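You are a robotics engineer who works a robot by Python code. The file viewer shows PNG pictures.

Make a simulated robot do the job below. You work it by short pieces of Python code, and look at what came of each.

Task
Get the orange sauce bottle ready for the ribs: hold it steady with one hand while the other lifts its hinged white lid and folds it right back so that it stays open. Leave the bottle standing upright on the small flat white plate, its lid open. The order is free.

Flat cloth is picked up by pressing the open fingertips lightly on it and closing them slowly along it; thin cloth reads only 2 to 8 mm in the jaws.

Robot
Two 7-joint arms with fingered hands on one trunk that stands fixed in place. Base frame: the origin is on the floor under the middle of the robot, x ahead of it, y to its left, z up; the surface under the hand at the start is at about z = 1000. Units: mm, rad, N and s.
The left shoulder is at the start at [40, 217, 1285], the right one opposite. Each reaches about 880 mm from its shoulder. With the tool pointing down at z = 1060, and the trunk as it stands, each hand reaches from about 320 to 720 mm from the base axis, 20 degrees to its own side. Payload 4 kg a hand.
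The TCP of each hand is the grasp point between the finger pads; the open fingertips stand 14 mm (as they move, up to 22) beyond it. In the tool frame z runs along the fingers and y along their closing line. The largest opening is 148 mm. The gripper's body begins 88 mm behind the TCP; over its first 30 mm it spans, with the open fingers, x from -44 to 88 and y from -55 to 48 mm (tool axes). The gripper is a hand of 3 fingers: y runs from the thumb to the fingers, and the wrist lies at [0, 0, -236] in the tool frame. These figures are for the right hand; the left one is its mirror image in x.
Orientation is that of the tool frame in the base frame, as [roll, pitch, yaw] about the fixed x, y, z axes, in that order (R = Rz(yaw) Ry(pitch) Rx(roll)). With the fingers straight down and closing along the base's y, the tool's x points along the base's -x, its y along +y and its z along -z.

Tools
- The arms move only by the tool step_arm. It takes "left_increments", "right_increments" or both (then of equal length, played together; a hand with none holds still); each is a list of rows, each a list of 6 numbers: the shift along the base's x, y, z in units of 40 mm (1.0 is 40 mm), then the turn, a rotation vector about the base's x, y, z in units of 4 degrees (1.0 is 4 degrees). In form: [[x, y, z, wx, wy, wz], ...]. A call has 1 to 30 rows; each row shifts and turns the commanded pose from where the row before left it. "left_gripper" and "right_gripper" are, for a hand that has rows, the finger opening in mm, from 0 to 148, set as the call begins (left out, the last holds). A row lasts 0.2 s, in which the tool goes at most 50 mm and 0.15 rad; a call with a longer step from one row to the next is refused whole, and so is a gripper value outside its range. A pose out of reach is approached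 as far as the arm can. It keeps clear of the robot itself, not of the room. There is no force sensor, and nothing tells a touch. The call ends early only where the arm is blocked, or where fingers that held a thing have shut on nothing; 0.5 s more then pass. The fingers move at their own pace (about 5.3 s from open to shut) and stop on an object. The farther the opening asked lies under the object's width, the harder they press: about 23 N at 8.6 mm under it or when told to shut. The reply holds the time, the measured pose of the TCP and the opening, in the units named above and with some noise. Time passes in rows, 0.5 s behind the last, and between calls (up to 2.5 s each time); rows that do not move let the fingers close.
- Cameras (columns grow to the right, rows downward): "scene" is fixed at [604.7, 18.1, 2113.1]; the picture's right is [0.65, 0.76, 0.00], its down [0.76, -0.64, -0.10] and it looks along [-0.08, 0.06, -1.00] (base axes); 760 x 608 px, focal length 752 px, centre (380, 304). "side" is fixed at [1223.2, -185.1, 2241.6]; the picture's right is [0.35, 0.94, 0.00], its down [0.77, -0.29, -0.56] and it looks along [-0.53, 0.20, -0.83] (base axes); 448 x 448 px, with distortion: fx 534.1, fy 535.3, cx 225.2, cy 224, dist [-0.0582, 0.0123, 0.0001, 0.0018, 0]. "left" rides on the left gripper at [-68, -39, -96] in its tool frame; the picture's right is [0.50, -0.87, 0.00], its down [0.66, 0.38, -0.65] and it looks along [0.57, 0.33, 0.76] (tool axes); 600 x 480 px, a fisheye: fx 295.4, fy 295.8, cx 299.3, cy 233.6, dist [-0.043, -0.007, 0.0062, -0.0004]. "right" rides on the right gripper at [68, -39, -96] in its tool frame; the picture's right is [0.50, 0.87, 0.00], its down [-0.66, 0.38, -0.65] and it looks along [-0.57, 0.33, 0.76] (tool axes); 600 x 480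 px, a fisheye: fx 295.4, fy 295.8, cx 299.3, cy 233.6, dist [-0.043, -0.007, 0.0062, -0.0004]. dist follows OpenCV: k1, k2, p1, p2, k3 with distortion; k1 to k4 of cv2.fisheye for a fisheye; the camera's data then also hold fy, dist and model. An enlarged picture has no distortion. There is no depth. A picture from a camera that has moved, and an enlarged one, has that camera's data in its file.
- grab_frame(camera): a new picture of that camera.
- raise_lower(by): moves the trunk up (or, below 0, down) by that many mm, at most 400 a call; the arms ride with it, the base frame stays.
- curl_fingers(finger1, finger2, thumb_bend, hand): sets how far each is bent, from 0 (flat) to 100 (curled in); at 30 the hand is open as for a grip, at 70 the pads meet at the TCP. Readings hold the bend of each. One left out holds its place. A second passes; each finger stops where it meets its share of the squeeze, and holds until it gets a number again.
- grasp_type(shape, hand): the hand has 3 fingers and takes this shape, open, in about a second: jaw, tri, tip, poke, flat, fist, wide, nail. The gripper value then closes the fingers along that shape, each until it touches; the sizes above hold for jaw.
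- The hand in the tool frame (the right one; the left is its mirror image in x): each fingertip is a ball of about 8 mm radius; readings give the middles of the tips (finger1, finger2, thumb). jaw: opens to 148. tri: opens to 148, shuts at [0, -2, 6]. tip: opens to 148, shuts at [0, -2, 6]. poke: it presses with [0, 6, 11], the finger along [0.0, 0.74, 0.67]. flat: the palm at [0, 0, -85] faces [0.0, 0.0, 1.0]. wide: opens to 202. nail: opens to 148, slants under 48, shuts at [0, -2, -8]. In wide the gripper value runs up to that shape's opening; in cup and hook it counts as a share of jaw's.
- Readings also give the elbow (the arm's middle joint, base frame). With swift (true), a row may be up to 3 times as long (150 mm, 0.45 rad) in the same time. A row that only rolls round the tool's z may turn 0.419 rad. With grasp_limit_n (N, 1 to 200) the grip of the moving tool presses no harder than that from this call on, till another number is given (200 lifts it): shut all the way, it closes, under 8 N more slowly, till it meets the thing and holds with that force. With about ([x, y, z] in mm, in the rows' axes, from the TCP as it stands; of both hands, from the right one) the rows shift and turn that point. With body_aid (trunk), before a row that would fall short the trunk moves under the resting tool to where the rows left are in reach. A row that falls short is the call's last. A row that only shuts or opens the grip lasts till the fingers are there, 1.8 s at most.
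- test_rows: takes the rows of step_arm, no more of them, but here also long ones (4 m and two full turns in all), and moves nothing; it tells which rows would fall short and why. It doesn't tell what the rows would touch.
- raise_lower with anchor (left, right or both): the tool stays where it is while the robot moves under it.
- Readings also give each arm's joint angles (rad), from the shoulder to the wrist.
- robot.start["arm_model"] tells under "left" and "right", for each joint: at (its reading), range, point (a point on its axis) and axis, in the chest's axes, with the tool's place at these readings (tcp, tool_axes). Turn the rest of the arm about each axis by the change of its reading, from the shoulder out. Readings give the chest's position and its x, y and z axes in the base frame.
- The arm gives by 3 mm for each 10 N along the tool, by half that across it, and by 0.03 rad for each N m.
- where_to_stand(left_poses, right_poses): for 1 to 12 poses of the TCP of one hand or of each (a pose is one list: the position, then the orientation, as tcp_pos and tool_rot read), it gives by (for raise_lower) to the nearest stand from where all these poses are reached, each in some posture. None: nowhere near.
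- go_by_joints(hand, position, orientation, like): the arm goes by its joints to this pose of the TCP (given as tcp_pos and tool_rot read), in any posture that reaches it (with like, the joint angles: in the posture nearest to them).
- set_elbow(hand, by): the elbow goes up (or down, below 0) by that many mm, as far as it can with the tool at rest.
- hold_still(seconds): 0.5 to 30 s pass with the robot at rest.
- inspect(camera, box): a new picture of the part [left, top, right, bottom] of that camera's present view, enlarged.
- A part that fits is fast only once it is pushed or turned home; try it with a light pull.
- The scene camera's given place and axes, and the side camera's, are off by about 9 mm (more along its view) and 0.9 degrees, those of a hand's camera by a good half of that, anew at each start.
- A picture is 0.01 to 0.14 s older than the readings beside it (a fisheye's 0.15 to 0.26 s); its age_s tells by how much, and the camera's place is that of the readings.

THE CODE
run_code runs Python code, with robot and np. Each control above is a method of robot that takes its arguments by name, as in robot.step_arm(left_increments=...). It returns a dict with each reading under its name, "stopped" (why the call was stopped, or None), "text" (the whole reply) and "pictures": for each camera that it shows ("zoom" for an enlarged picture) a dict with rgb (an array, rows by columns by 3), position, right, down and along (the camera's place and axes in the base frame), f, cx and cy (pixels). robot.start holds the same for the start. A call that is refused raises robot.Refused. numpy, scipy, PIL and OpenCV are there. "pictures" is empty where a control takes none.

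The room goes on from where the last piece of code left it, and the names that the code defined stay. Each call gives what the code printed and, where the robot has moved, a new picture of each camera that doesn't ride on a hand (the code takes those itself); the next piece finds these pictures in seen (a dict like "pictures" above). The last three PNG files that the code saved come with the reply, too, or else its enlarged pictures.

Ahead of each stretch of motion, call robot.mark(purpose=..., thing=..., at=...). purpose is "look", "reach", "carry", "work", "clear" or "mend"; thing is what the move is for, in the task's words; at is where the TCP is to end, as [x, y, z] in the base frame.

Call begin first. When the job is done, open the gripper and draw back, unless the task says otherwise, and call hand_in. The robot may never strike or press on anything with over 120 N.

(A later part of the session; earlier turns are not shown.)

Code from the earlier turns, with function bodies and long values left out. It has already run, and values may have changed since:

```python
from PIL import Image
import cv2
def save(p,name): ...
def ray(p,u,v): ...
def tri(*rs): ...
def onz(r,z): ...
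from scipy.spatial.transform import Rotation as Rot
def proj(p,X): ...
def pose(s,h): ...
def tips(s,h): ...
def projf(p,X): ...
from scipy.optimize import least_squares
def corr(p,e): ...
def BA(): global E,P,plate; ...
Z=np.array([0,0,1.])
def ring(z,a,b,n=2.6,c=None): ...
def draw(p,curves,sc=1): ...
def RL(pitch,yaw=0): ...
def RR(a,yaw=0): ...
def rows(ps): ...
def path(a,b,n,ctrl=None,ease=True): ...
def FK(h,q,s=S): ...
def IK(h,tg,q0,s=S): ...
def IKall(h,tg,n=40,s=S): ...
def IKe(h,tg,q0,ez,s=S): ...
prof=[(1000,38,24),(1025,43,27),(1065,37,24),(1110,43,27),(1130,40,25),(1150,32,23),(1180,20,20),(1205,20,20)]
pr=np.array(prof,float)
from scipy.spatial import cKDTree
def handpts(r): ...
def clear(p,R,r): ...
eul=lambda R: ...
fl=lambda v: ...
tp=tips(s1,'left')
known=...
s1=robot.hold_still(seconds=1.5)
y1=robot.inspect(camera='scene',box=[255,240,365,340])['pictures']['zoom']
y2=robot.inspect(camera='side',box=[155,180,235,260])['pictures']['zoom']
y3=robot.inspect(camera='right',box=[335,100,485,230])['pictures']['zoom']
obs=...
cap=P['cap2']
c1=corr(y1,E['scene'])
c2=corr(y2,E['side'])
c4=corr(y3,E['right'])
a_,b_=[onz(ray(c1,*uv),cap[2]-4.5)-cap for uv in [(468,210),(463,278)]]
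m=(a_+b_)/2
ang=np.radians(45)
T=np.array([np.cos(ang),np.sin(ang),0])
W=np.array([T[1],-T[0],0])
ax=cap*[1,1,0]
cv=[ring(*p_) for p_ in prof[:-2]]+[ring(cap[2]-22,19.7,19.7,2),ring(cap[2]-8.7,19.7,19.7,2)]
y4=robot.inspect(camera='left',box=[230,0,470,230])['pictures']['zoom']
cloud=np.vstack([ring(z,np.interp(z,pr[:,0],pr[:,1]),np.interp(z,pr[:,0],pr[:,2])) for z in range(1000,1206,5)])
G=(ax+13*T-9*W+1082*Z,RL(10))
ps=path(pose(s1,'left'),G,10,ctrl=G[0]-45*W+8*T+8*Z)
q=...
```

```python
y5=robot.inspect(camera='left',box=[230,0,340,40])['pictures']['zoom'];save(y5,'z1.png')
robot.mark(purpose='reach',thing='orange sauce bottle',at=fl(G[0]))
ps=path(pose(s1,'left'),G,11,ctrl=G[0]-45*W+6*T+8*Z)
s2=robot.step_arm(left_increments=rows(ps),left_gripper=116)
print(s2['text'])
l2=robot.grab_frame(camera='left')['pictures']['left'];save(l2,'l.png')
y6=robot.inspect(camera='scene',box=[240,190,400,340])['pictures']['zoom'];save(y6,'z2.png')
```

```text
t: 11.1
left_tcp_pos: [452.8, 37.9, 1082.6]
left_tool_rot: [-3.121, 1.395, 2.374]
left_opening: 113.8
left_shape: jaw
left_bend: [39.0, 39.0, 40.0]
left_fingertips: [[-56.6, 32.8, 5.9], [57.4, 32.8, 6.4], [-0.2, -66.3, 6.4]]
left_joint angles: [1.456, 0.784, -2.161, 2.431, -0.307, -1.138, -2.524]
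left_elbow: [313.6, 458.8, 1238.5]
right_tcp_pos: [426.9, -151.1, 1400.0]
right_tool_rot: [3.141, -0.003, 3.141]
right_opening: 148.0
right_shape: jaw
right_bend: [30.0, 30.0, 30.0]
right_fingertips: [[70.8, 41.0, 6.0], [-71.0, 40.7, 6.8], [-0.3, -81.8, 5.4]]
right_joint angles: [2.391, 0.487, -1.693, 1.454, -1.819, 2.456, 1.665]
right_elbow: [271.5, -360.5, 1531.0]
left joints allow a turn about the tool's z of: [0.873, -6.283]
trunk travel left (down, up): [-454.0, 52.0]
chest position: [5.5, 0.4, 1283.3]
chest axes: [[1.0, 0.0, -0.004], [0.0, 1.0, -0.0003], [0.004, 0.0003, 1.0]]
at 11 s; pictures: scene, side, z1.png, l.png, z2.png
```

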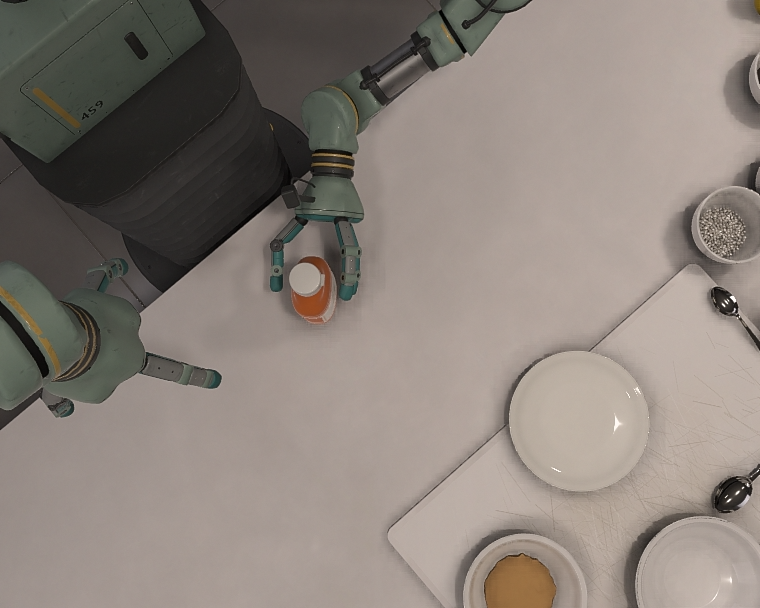

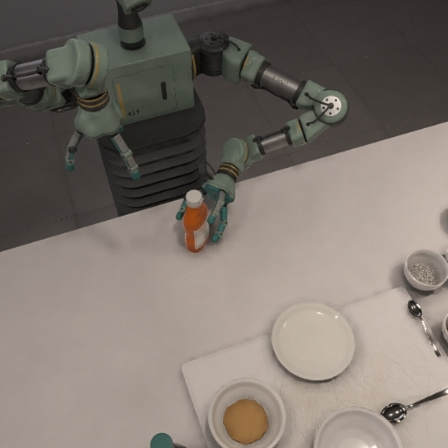

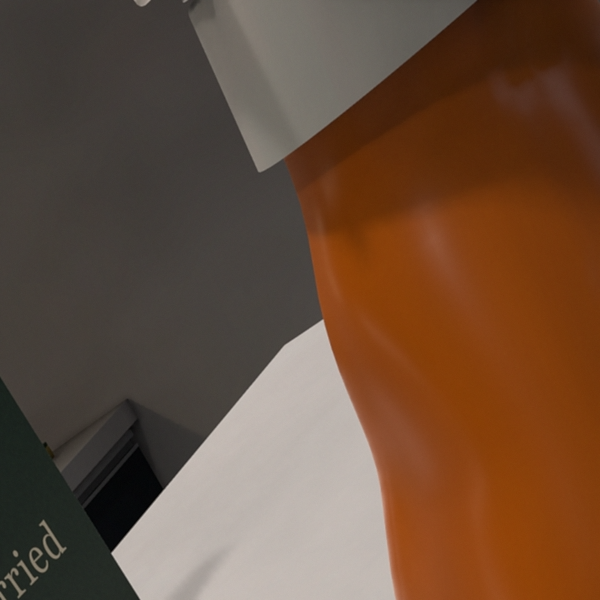

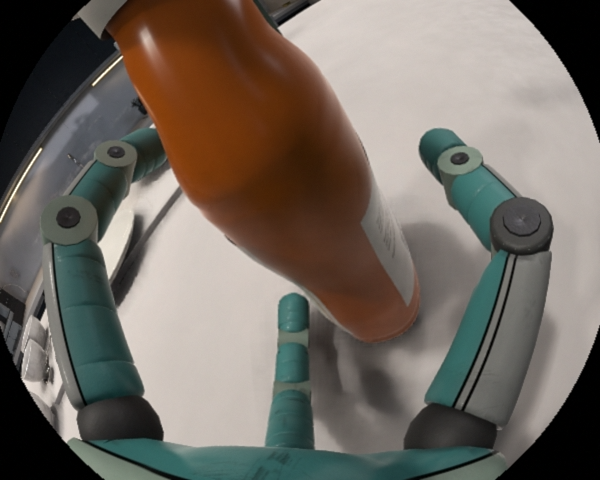

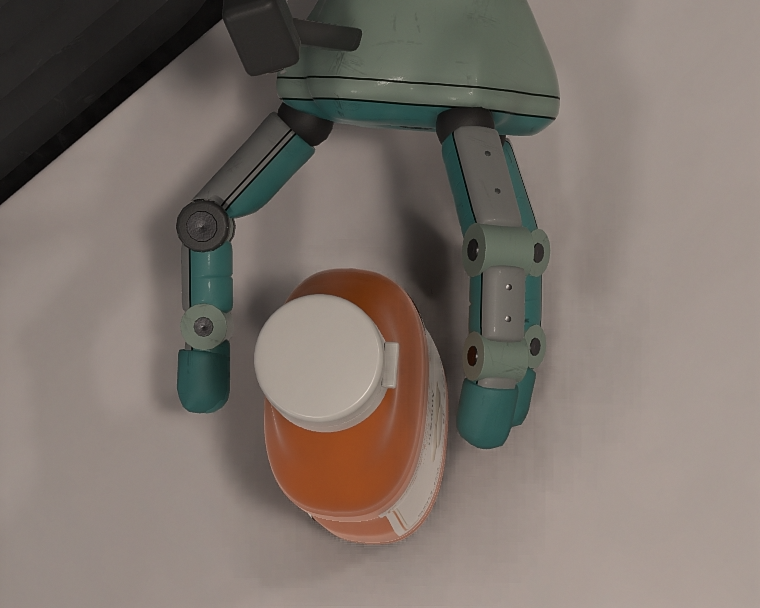

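```python
s3=robot.step_arm(left_increments=[[0]*6]*3,left_gripper=0,grasp_limit_n=20)
print(s3['text'])
H=(cap+48*T+25*Z,RR(10))
robot.mark(purpose='reach',thing='hinged white lid',at=fl(H[0]))
s4=robot.grasp_type(shape='poke',hand='right')
print(s4['text'])
l2=robot.grab_frame(camera='left')['pictures']['left'];save(l2,'l.png')
r2=robot.grab_frame(camera='right')['pictures']['right'];save(r2,'r.png')
y6=robot.inspect(camera='scene',box=[240,190,400,340])['pictures']['zoom'];save(y6,'z2.png')
```

```text
t: 16.9
left_tcp_pos: [451.9, 37.4, 1081.2]
left_tool_rot: [-3.121, 1.394, 2.376]
left_opening: 48.8
left_shape: jaw
left_bend: [70.0, 72.0, 47.0]
left_fingertips: [[-10.6, 7.5, 0.9], [0.5, 7.1, 4.1], [0.1, -50.5, 6.2]]
left_joint angles: [1.454, 0.782, -2.162, 2.433, -0.307, -1.141, -2.525]
left_elbow: [314.8, 455.8, 1235.2]
right_tcp_pos: [427.0, -151.1, 1400.0]
right_tool_rot: [-3.141, -0.003, 3.141]
right_opening: 148.0
right_shape: jaw
right_bend: [30.0, 30.0, 30.0]
right_fingertips: [[70.8, 41.0, 6.0], [-71.0, 40.7, 6.8], [-0.3, -81.8, 5.4]]
right_joint angles: [2.391, 0.487, -1.693, 1.454, -1.819, 2.456, 1.665]
right_elbow: [271.5, -360.5, 1531.0]
left joints allow a turn about the tool's z of: [0.873, -6.283]
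trunk travel left (down, up): [-454.0, 52.0]
chest position: [5.8, 0.4, 1283.3]
chest axes: [[1.0, 0.0, -0.0043], [0.0, 1.0, -0.0003], [0.0043, 0.0003, 1.0]]
t: 18.5
left_tcp_pos: [452.1, 37.6, 1081.2]
left_tool_rot: [-3.127, 1.392, 2.369]
left_opening: 49.9
left_shape: jaw
left_bend: [70.0, 72.0, 47.0]
left_fingertips: [[-10.1, 7.6, 0.3], [-0.2, 6.8, 3.0], [0.1, -50.5, 6.2]]
left_joint angles: [1.454, 0.782, -2.162, 2.431, -0.307, -1.141, -2.525]
left_elbow: [314.8, 455.8, 1235.2]
right_tcp_pos: [427.0, -151.0, 1400.0]
right_tool_rot: [-3.141, -0.003, 3.141]
right_opening: 0.0
right_shape: poke
right_bend: [77.0, 78.0, 93.0]
right_fingertips: [[15.1, 8.8, -28.7], [-15.5, 8.2, -30.9], [-0.7, 2.9, 4.3]]
right_joint angles: [2.391, 0.487, -1.693, 1.454, -1.819, 2.456, 1.665]
right_elbow: [271.5, -360.5, 1531.0]
trunk travel left (down, up): [-454.0, 52.0]
chest position: [5.9, 0.4, 1283.3]
chest axes: [[1.0, 0.0, -0.0044], [0.0, 1.0, -0.0003], [0.0044, 0.0003, 1.0]]
at 19 s; pictures: scene, side, l.png, r.png, z2.png
```

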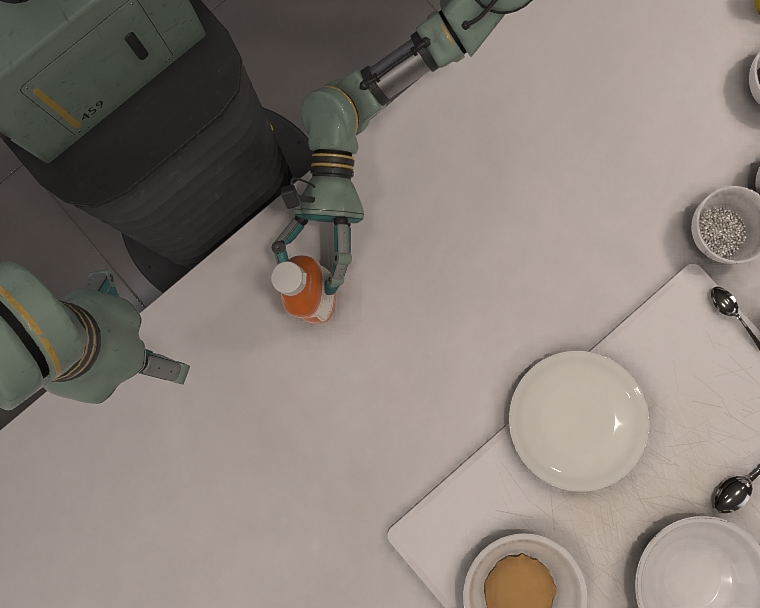

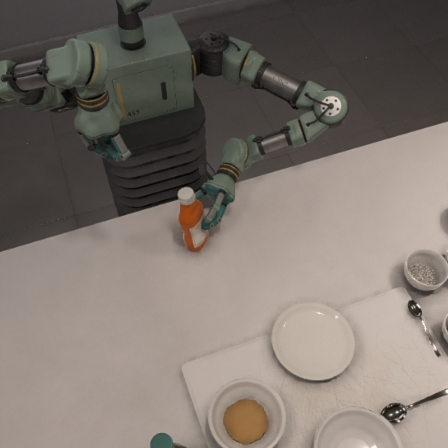

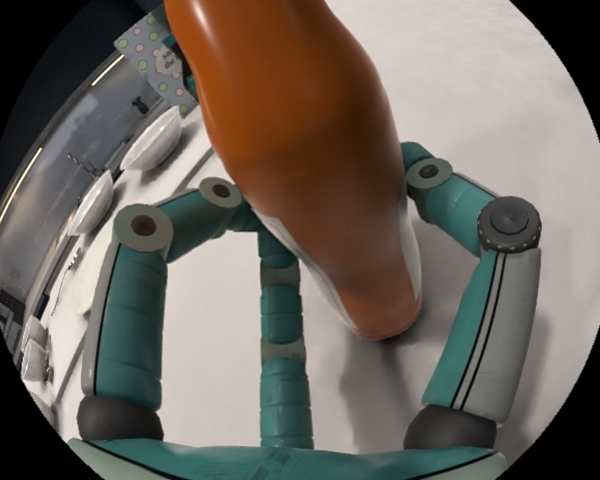

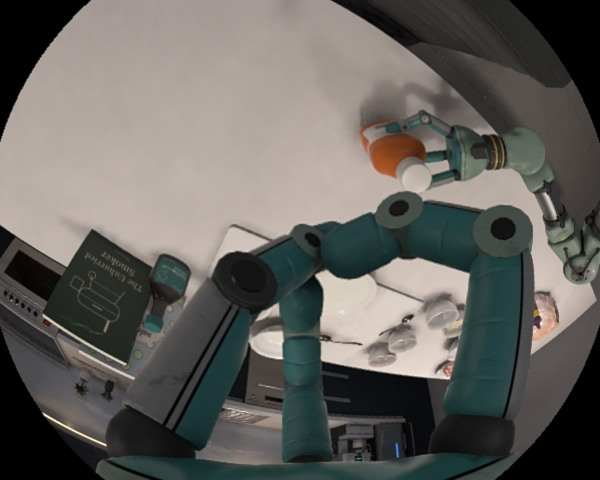

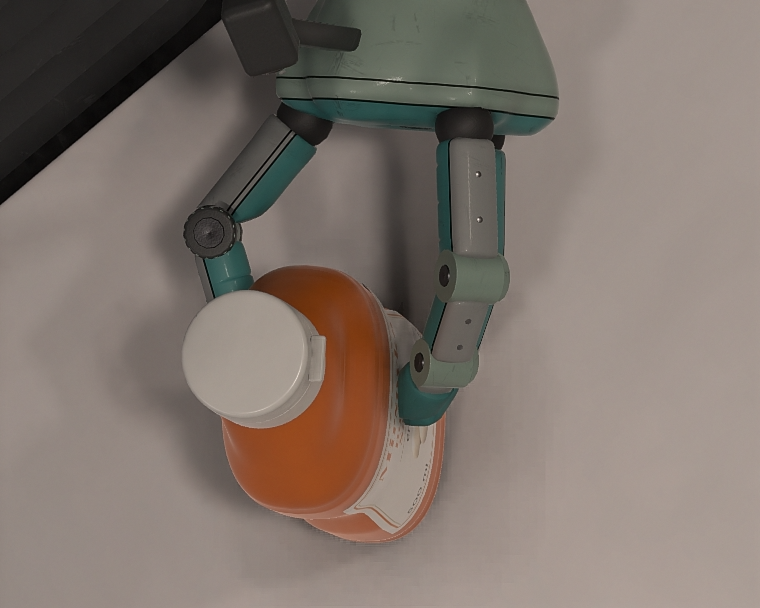

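```python
y2=robot.inspect(camera='side',box=[155,180,235,260])['pictures']['zoom']
y3=robot.inspect(camera='right',box=[345,100,465,200])['pictures']['zoom']
save(y2,'z2.png');save(y3,'z3.png')
cn=onz(ray(corr(y6,E['scene']),248,354),1205.5);print(cn,(cn-cap)@T,(cn-cap)@W)
def about(P0,c,axis,deg,n):
    out=[]
    for t in np.linspace(0,1,n+1):
        t=3*t*t-2*t**3
        Q=Rot.from_rotvec(np.array(axis)*np.radians(deg)*t).as_matrix();out.append((c+Q@(P0[0]-c),Q@P0[1]))
    return out
lp=about(G,ax-19*T+1000*Z,np.cross(Z,T),6,8);print(lp[-1][0]-G[0])
print(robot.test_rows(left_increments=rows(lp))['text'])
TIP=np.array([-0.7,2.9,4.3])
def ball(t,z,w=0,a=14): 
    R=RR(a);return (ax+t*T+w*W+z*Z-R@TIP,R)
H=ball(46,1190)
rp=path(pose(s4,'right'),H,24,ctrl=[495,70,1385])
print(robot.test_rows(right_increments=rows(rp+[ball(28,1186),ball(10,1222),ball(-20,1235),ball(-50,1200)]))['text'])
for p,R in rp[12:]: b=p+R@TIP-ax;print(round(b@T),round(b@W),round(b[2]))
```

```text
[ 433.08    6.56 1205.5 ] -21.213233351184204 0.3571372004170361
[ 5.94  5.94 -3.79]
every row is in reach
left fingertips at the last pose, as now bent (base frame): [[465.0, 47.0, 1088.0], [465.0, 46.0, 1077.0], [426.0, 3.0, 1082.0]]
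every row is in reach
right fingertips at the last pose, as now bent (base frame): [[423.0, -24.0, 1234.0], [403.0, -2.0, 1236.0], [411.0, -15.0, 1200.0]]
11 23 1337
20 18 1325
28 13 1313
34 10 1299
39 6 1286
43 4 1272
45 2 1257
47 1 1244
48 0 1230
48 0 1218
47 0 1207
47 0 1197
46 0 1190
at 19 s; pictures: scene, side, z2.png, z3.png
```

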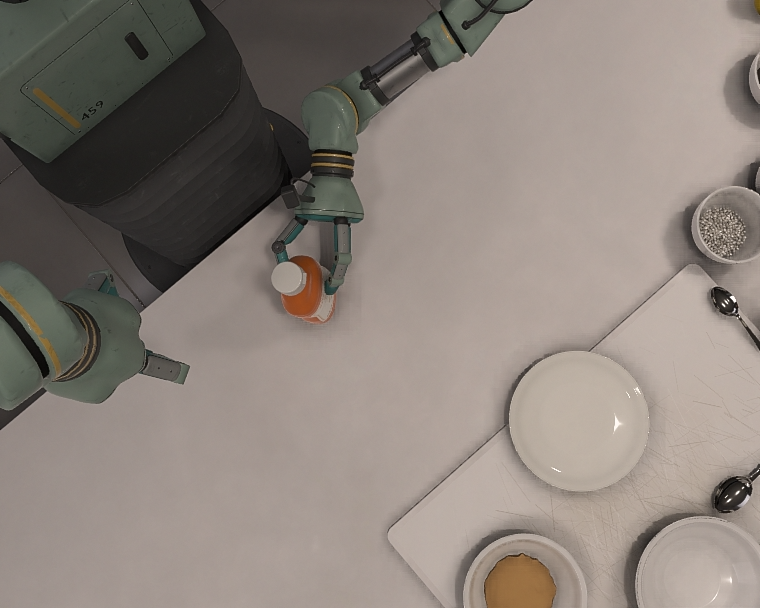

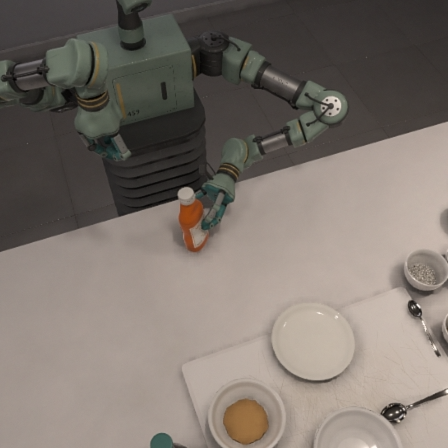

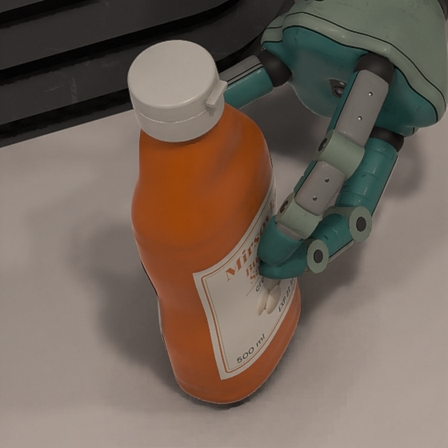

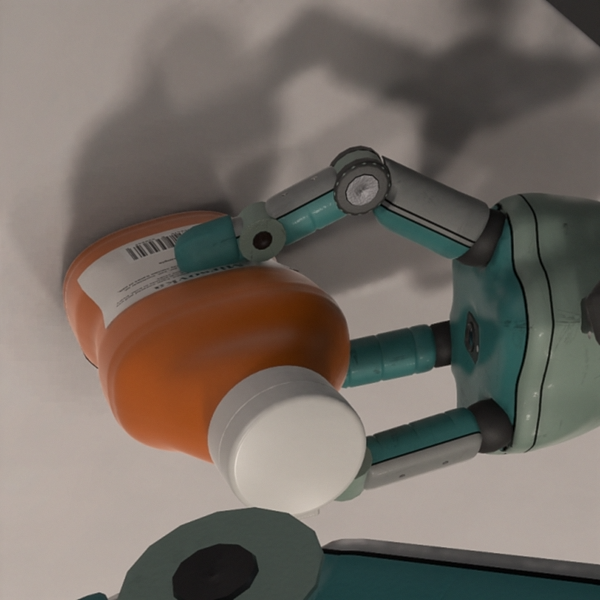

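```python
robot.mark(purpose='reach',thing='hinged white lid',at=fl(H[0]))
lr=rows(lp)+[[0.]*6]*16
s5=robot.step_arm(left_increments=lr,right_increments=rows(rp))
Lc=lp[-1];Rc=H
print(s5['text'])
def bt(s): b=tips(s,'right')[2]-ax;return np.array([b@T,b@W,b[2]])
print(bt(s5))
def look():
    global r2,v1,v2
    r2=robot.grab_frame(camera='right')['pictures']['right'];save(r2,'r.png')
    v1=robot.inspect(camera='right',box=[130,60,390,300])['pictures']['zoom'];save(v1,'z1.png')
    v2=robot.inspect(camera='side',box=[160,170,235,245])['pictures']['zoom'];save(v2,'z2.png')
look()
```

```text
t: 24.6
left_tcp_pos: [457.7, 42.3, 1077.9]
left_tool_rot: [-2.598, 1.363, 2.89]
left_opening: 49.0
left_shape: jaw
left_bend: [70.0, 72.0, 47.0]
left_fingertips: [[-9.8, 6.8, 1.2], [0.9, 6.4, 4.1], [0.1, -50.5, 6.2]]
left_joint angles: [1.44, 0.813, -2.136, 2.403, -0.349, -1.052, -2.442]
left_elbow: [305.7, 467.1, 1233.4]
right_tcp_pos: [482.6, 55.7, 1194.8]
right_tool_rot: [2.899, 0.006, -0.783]
right_opening: 0.0
right_shape: poke
right_bend: [78.0, 78.0, 90.0]
right_fingertips: [[17.2, 8.8, -31.7], [-17.0, 8.8, -32.0], [-0.2, 0.7, 6.3]]
right_joint angles: [2.007, -0.119, -1.852, 1.07, -1.703, 2.155, -0.422]
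right_elbow: [369.0, -147.3, 1428.1]
left joints allow a turn about the tool's z of: [0.873, -6.283]
right joints allow a turn about the tool's z of: [3.491, -2.443]
trunk travel left (down, up): [-454.0, 52.0]
chest position: [5.6, 1.5, 1283.4]
chest axes: [[1.0, 0.0, -0.005], [0.0, 1.0, -0.0015], [0.005, 0.0015, 1.0]]
[  46.36    0.4  1188.85]
at 25 s; pictures: scene, side, r.png, z1.png, z2.png
```

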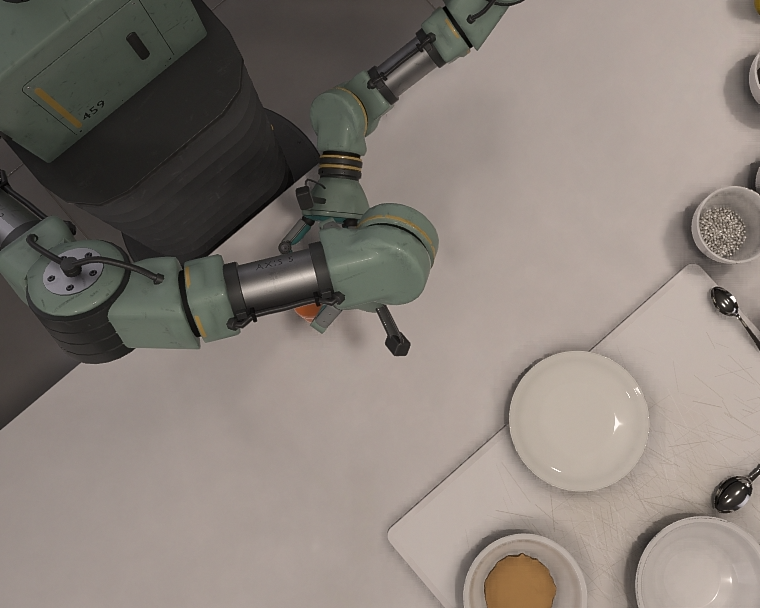

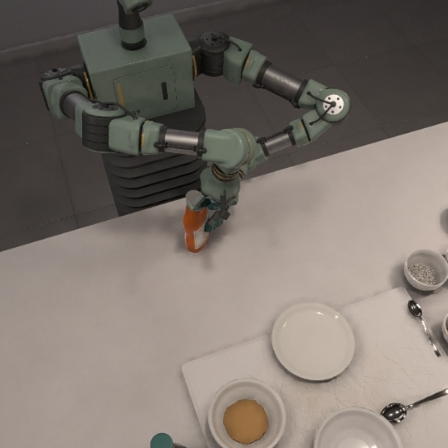

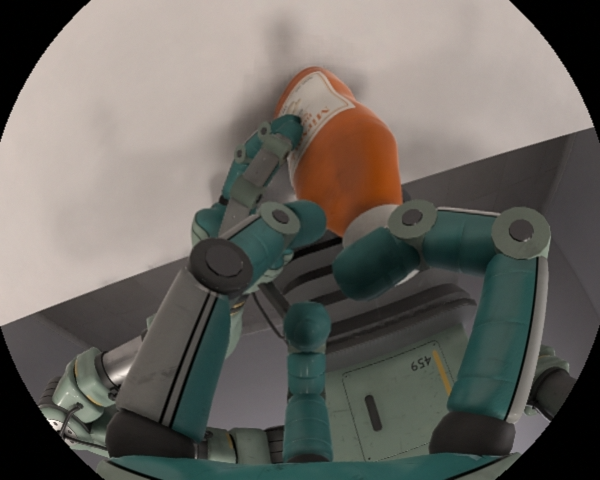

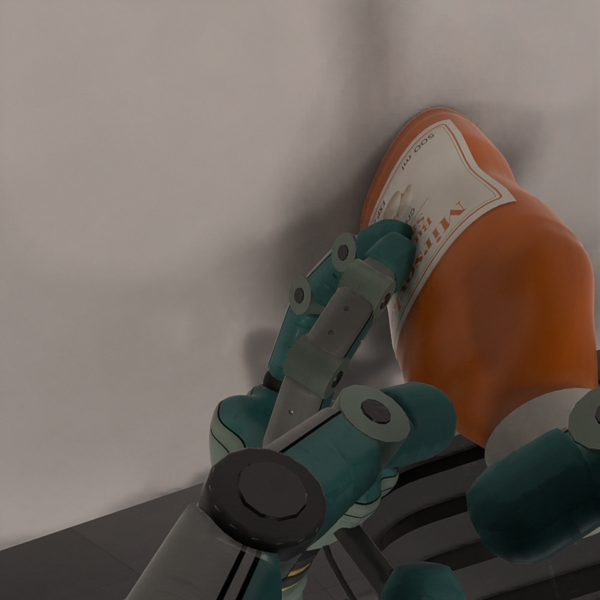

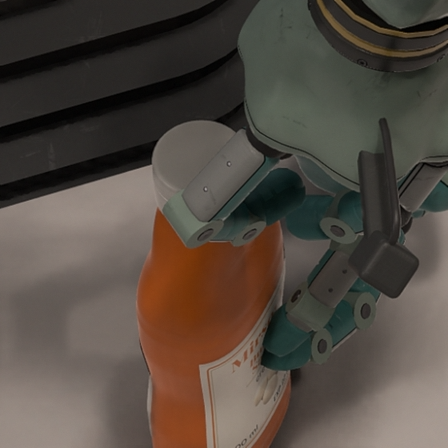

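```python
def capmodel(c):
    tb=[c+t*T+w*W+z*Z for t,w,z in [(18.5,7,-4.5),(23.3,7,-4.5),(23.3,-7,-4.5),(18.5,-7,-4.5),(18.5,-7,-7.5),(23.3,-7,-7.5),(23.3,7,-7.5),(18.5,7,-7.5)]]
    return [ring(c[2]-22.5,19.7,19.7,2,c),ring(c[2]-8.7,19.7,19.7,2,c),ring(c[2]-1,19.2,19.2,2,c),np.array(tb)]
def sph(p,X,rad=8):
    d=X-p['position'];d/=np.linalg.norm(d);a=np.cross(d,[0,0,1]);a/=np.linalg.norm(a);b=np.cross(d,a)
    return np.array([X+rad*(a*np.cos(t)+b*np.sin(t)) for t in np.linspace(0,6.283,40)])
v1=robot.inspect(camera='right',box=[270,160,430,290])['pictures']['zoom']
v2=robot.inspect(camera='side',box=[178,183,222,227])['pictures']['zoom']
v3=robot.inspect(camera='left',box=[0,0,220,140])['pictures']['zoom']
ims=[]
for v,c in ((v1,'right'),(v2,'side'),(v3,'left')):
    p=corr(v,E[c]);ims.append(draw(p,capmodel(cap-2*Z)+[sph(p,tips(s5,'right')[2])],900/v['rgb'].shape[0]))
for i,im in enumerate(ims): Image.fromarray(im).save(f'm{i}.png')
```

```text
at 25 s; pictures: m0.png, m1.png, m2.png
```

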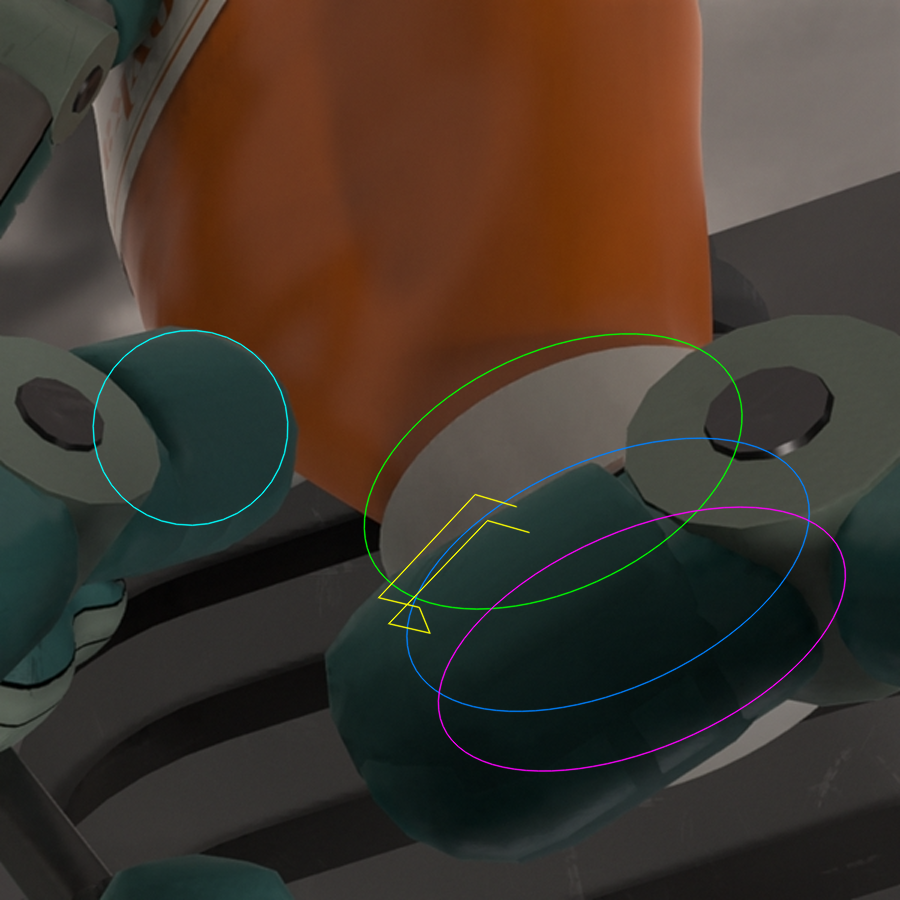

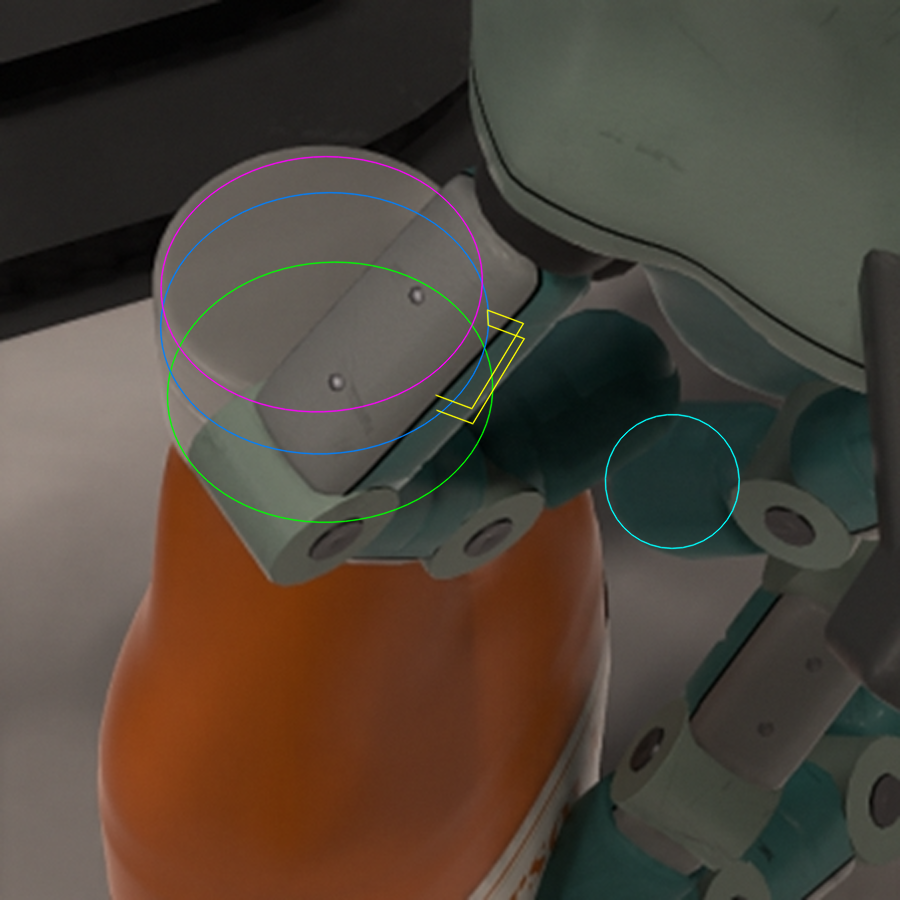

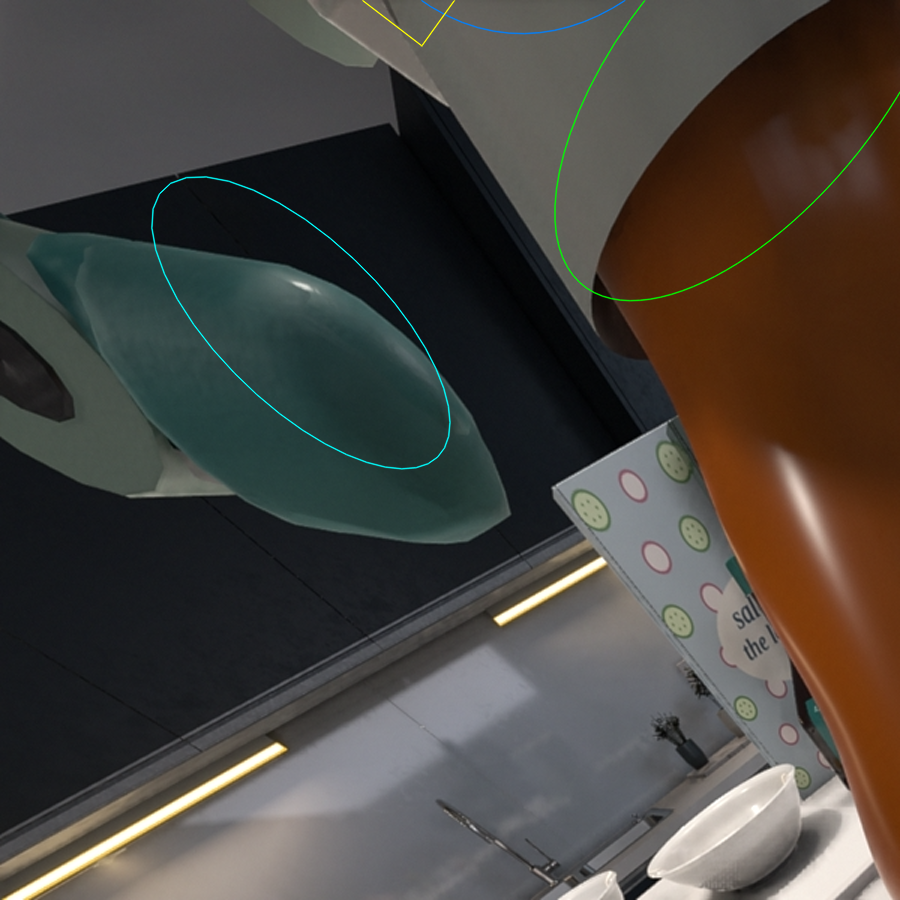

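```python
def rmove(pts,**k):
    global Rc,sN
    ps=[Rc]+pts
    sN=robot.step_arm(right_increments=rows(ps),**k);Rc=pts[-1]
    print(sN['stopped'],'ball',bt(sN),'tips',sN['right_fingertips'][2],'L',sN['left_tcp_pos'],sN['left_fingertips'])
def lin(a,b,n): return [ball(*(np.array(a)+(np.array(b)-np.array(a))*t)) for t in np.linspace(0,1,n+1)[1:]]
def look():
    global v1,v2,v3
    v1=robot.inspect(camera='right',box=[250,130,450,300])['pictures']['zoom']
    v2=robot.inspect(camera='side',box=[165,175,225,235])['pictures']['zoom']
    v3=robot.inspect(camera='left',box=[20,0,180,90])['pictures']['zoom']
    Image.fromarray(np.hstack([cv2.resize(v['rgb'],(640,640),interpolation=cv2.INTER_CUBIC) for v in (v1,v2,v3)])).save('m.png')
tg=ball(27,1186)
robot.mark(purpose='reach',thing='hinged white lid',at=fl(tg[0]))
rmove([ball(43,1188),ball(38.5,1186.5),ball(34,1186),ball(30.5,1186),ball(28.2,1186),tg])
look()
```

```text
None ball [  28.4     0.4  1184.15] tips [-0.2, 0.7, 6.3] L [457.9, 42.5, 1078.1] [[-9.8, 6.8, 1.2], [0.8, 5.7, 4.4], [0.1, -50.5, 6.2]]
at 26 s; pictures: scene, side, m.png
```

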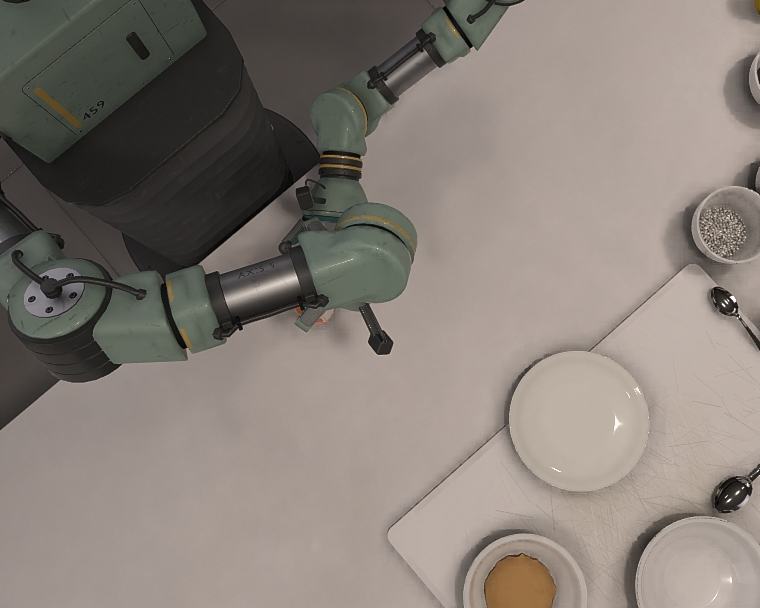

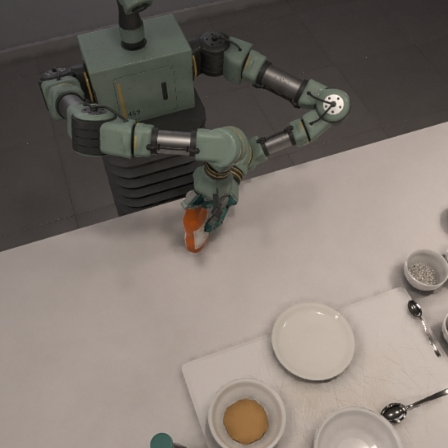

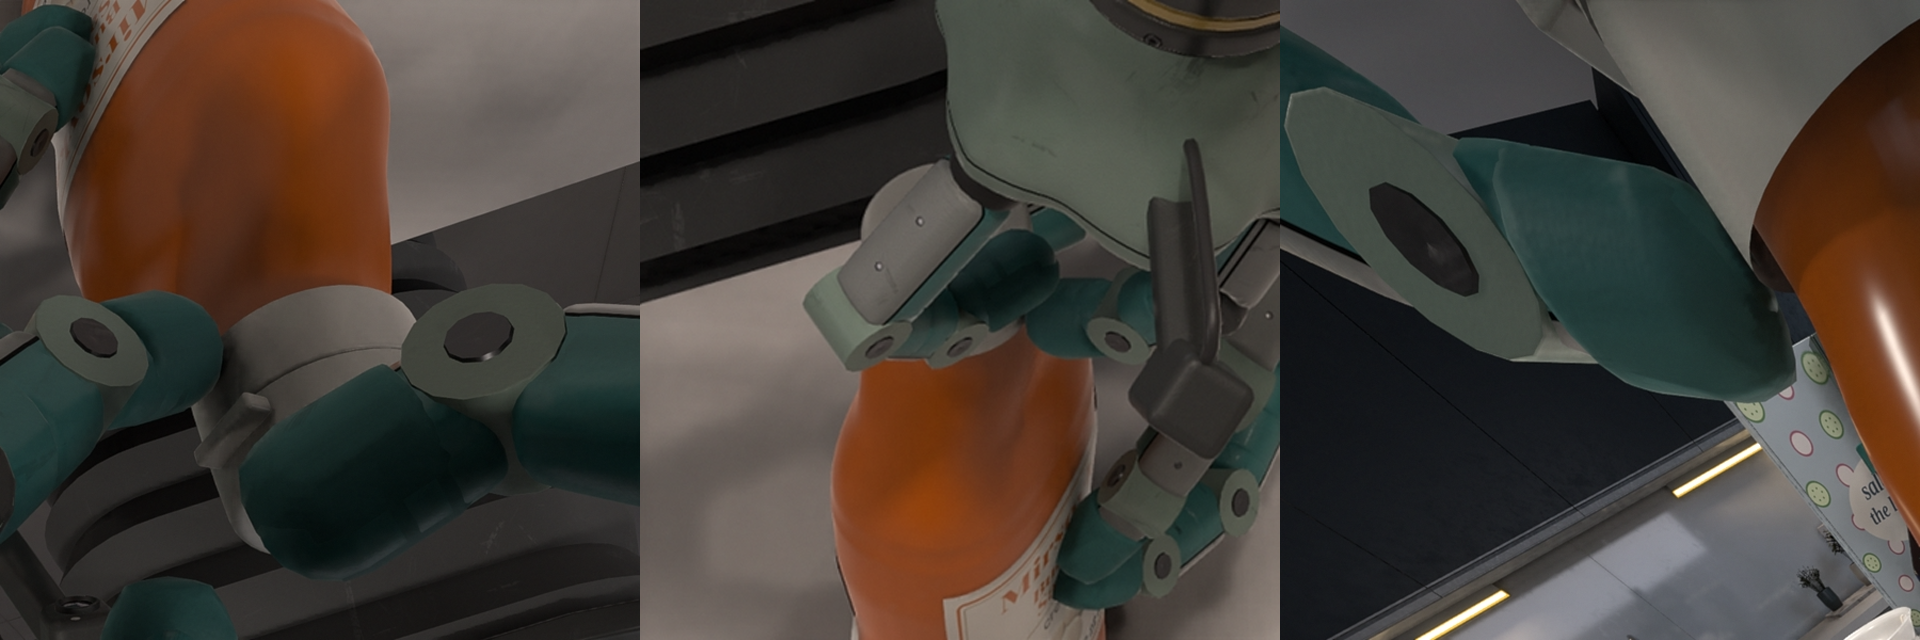

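```python
tg=ball(24.5,1204)
robot.mark(purpose='work',thing='hinged white lid',at=fl(tg[0]))
rmove([ball(26.8,1188.5),ball(26.6,1191),ball(26.3,1193.3),ball(26,1195.5),ball(25.7,1197.6),ball(25.4,1199.7),ball(25,1202),tg])
look()
```

```text
None ball [  25.15   -0.17 1203.35] tips [-0.2, 0.7, 6.3] L [457.5, 42.3, 1078.3] [[-11.1, 6.7, 0.9], [0.8, 5.7, 4.4], [0.0, -52.3, 5.8]]
at 28 s; pictures: scene, side, m.png
```

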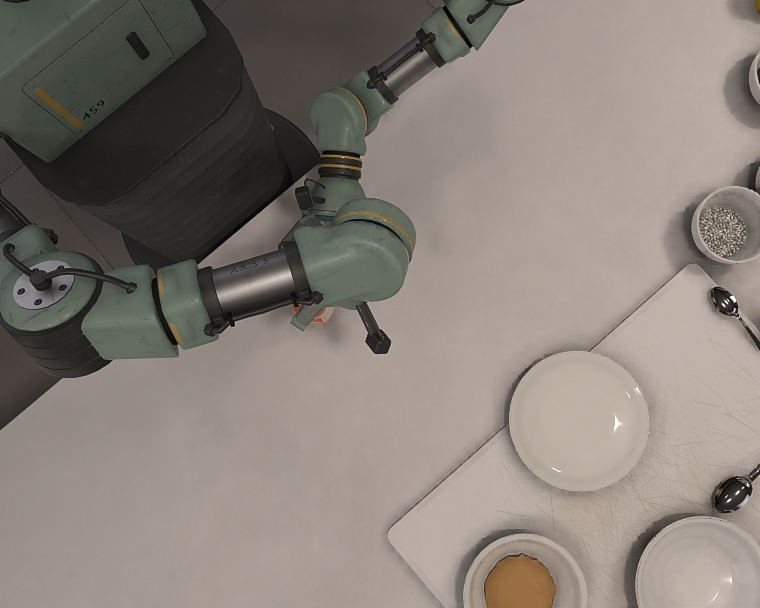

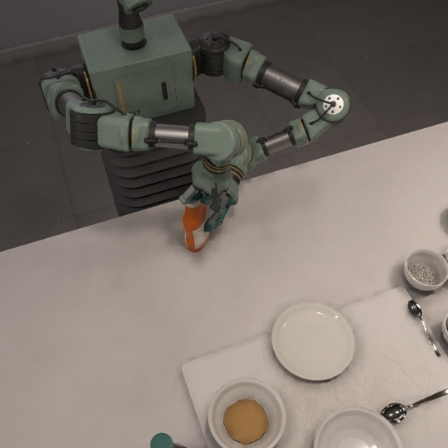

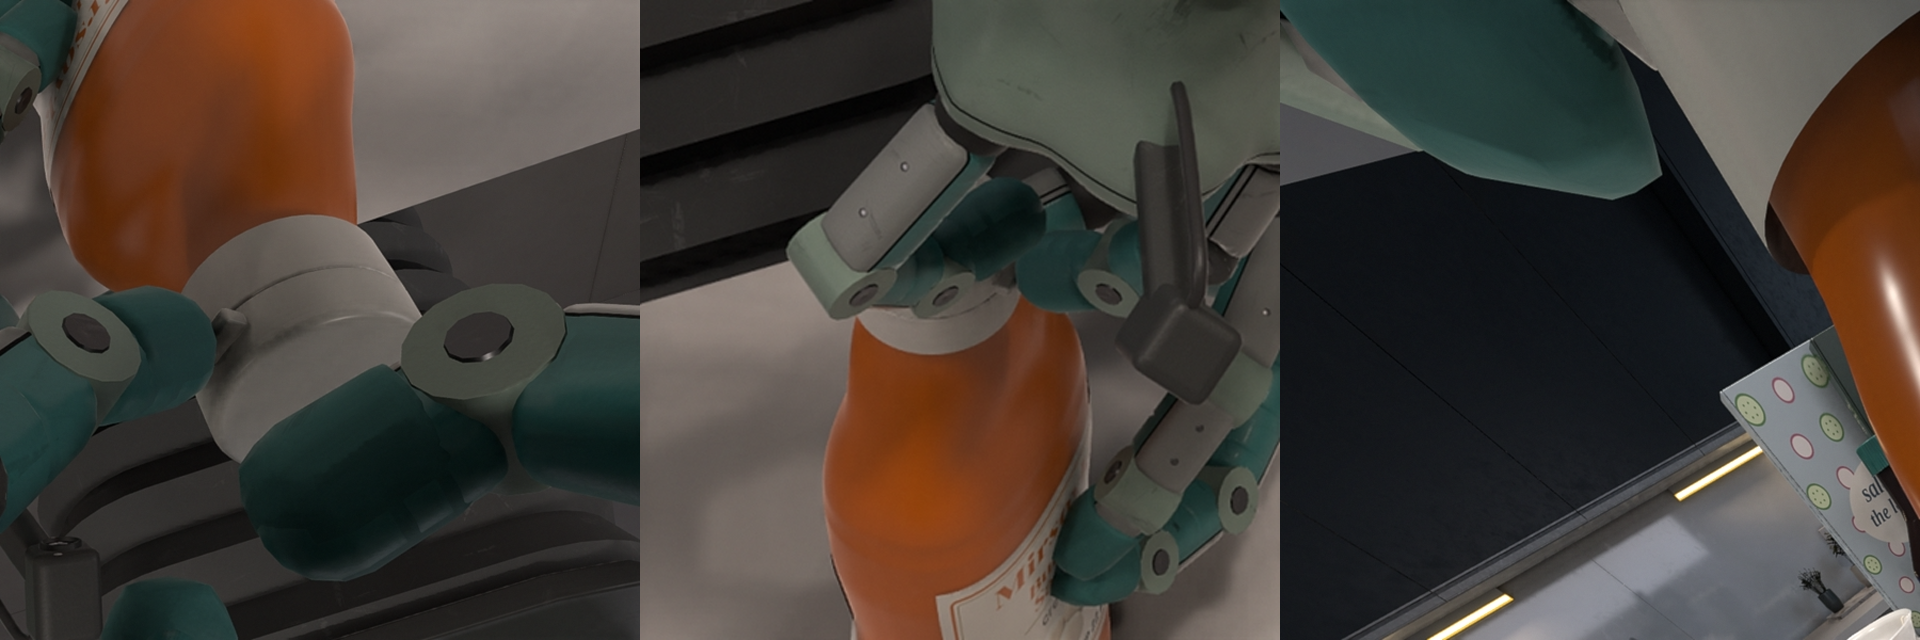

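```python
def fitcap(v,e,pts_bottom,pts_part,c0):
    p=corr(v,e)
    def f(c):
        r=[]
        for pts,dz in ((pts_bottom,22.5),(pts_part,8.7)):
            t=np.linspace(0,2*np.pi,1500);cur=proj(p,c-dz*Z+19.7*(np.outer(np.cos(t),T)+np.outer(np.sin(t),W)))
            for uv in pts: r.append(np.linalg.norm(cur-uv,axis=1).min())
        return r
    s=least_squares(f,c0,diff_step=1e-4);return s.x,s.fun
ims=[]
for v,c in ((v1,'right'),(v2,'side')):
    p=corr(v,E[c]);ims.append(draw(p,capmodel(cap-7*T+1*Z)+[sph(p,tips(sN,'right')[2])],900/v['rgb'].shape[0]))
Image.fromarray(np.hstack(ims)).save('m.png')
v4=robot.inspect(camera='right',box=[275,185,355,255])['pictures']['zoom'];save(v4,'z1.png')
l3=robot.grab_frame(camera='left')['pictures']['left'];save(l3,'l.png')
print(sN['text'])
```

```text
t: 28.2
left_tcp_pos: [457.5, 42.3, 1078.3]
left_tool_rot: [-2.618, 1.367, 2.867]
left_opening: 49.5
left_shape: jaw
left_bend: [70.0, 72.0, 46.0]
left_fingertips: [[-11.1, 6.7, 0.9], [0.8, 5.7, 4.4], [0.0, -52.3, 5.8]]
left_joint angles: [1.442, 0.813, -2.138, 2.403, -0.351, -1.054, -2.447]
left_elbow: [305.5, 467.0, 1232.5]
right_tcp_pos: [467.2, 41.1, 1209.3]
right_tool_rot: [2.899, 0.006, -0.785]
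right_opening: 0.0
right_shape: poke
right_bend: [78.0, 78.0, 89.0]
right_fingertips: [[17.2, 8.8, -31.7], [-17.0, 8.8, -32.0], [-0.2, 0.7, 6.3]]
right_joint angles: [2.039, -0.056, -1.822, 1.185, -1.689, 2.15, -0.365]
right_elbow: [367.3, -166.3, 1441.0]
right joints allow a turn about the tool's z of: [3.491, -2.618]
trunk travel left (down, up): [-454.0, 52.0]
chest position: [5.4, 1.6, 1283.4]
chest axes: [[1.0, 0.0, -0.0049], [0.0, 1.0, -0.0015], [0.0049, 0.0015, 1.0]]
at 28 s; pictures: m.png, z1.png, l.png
```

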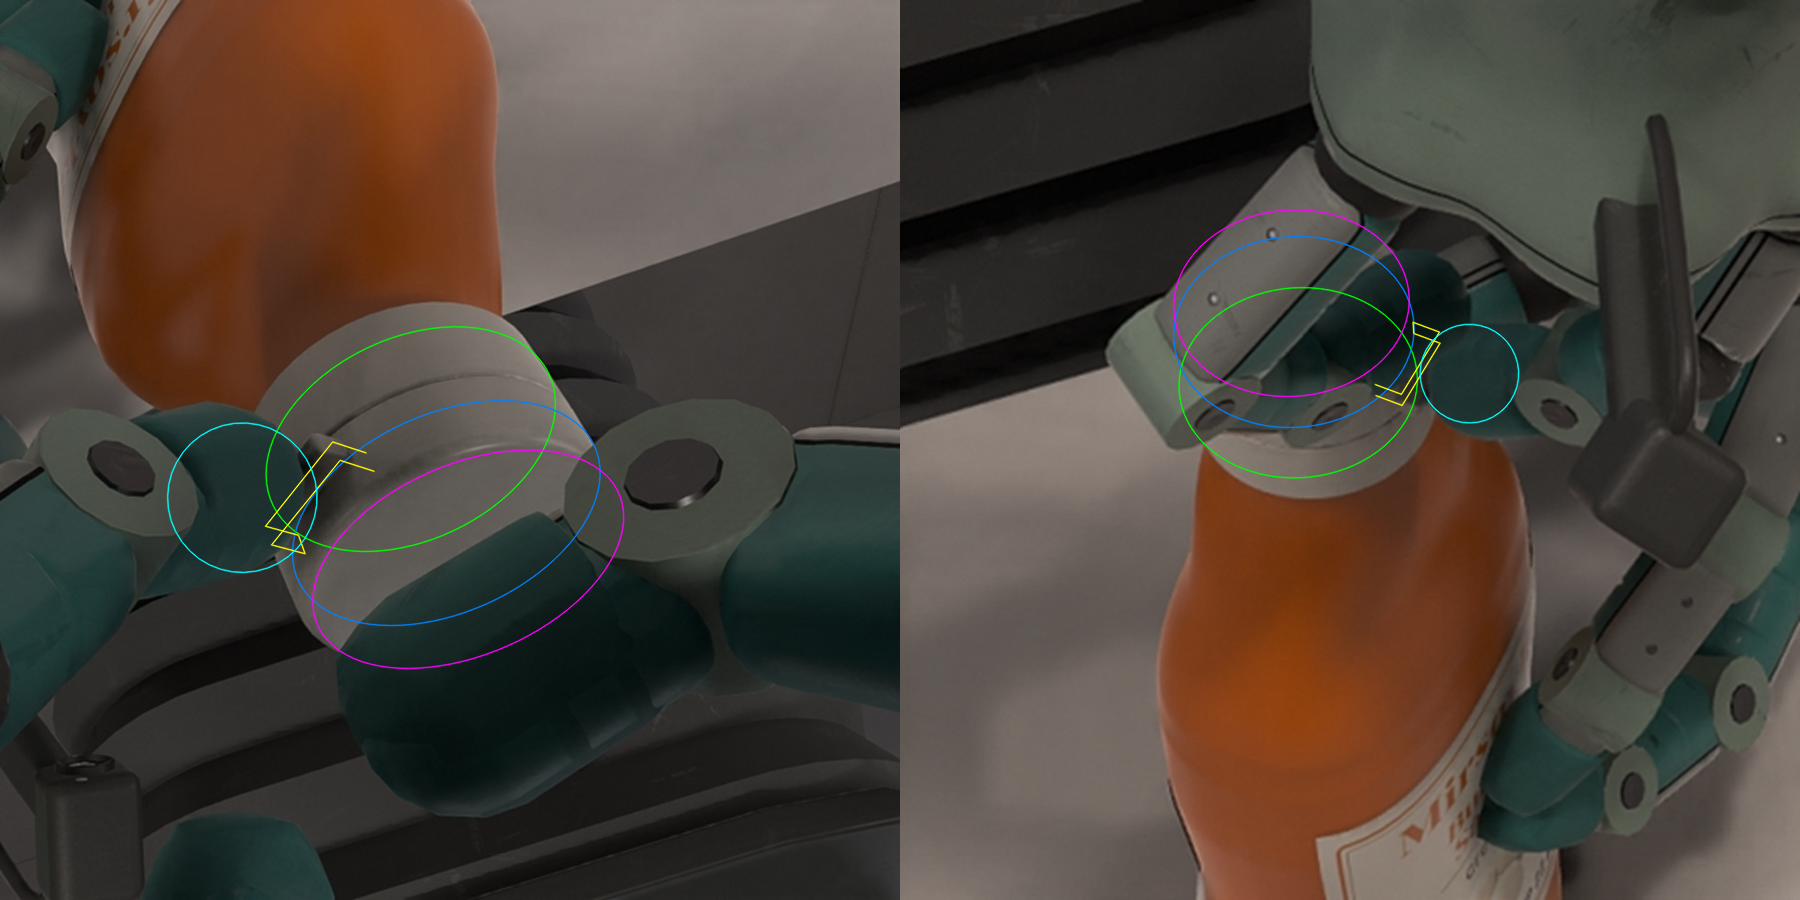

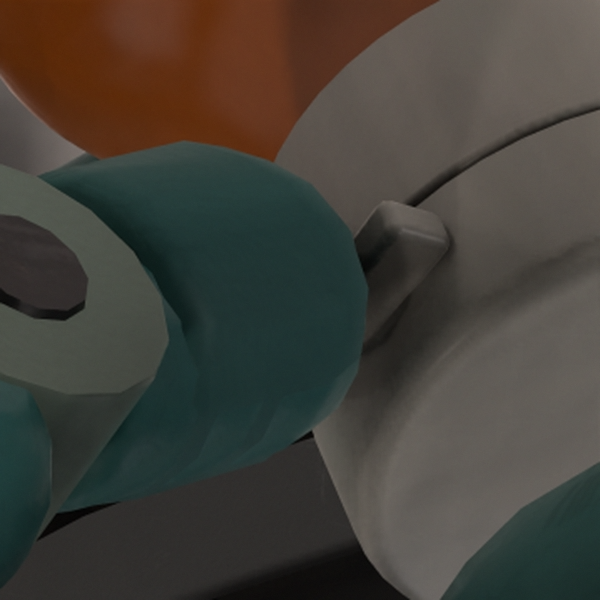

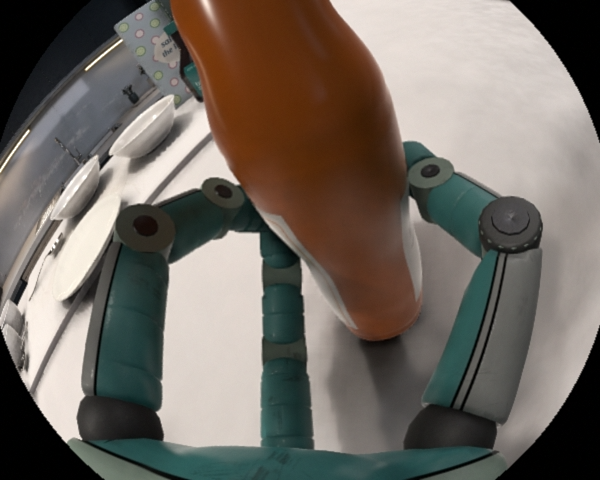

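```python
v3b=robot.inspect(camera='left',box=[0,0,220,140])['pictures']['zoom']
def planeview(p,img,t0=75,t1=-5,z0=1220,z1=1165,sc=12,w=0):
    tt,zz=np.meshgrid(np.arange(t0,t1,-1/sc),np.arange(z0,z1,-1/sc))
    X=ax+tt[...,None]*T+zz[...,None]*Z+w*W
    uv=proj(p,X.reshape(-1,3)).reshape(*tt.shape,2)*img.shape[0]/p['rgb'].shape[0]
    im=cv2.remap(img,uv[...,0].astype(np.float32),uv[...,1].astype(np.float32),cv2.INTER_LINEAR)
    im=np.clip(im*1.7,0,255).astype(np.uint8)
    for t in range(t0,t1,-5):
        for z in range(z0,z1,-5): cv2.circle(im,((t0-t)*sc,(z0-z)*sc),1,(255,255,0),-1)
        cv2.putText(im,str(t),((t0-t)*sc-8,12),0,.4,(255,255,0))
    for z in range(z0,z1,-5): cv2.putText(im,str(z),(0,(z0-z)*sc+4),0,.4,(255,255,0))
    return im
p=corr(v3b,E['left'])
Image.fromarray(np.hstack([planeview(p,np.array(Image.open('m2.png'))),planeview(p,v3b['rgb'])])).save('m.png')
try:
    v5=robot.inspect(camera='left',box=[0,0,330,60])['pictures']['zoom'];save(v5,'z1.png')
except Exception as e: print(e)
```

```text
at 28 s; pictures: m.png, z1.png
```

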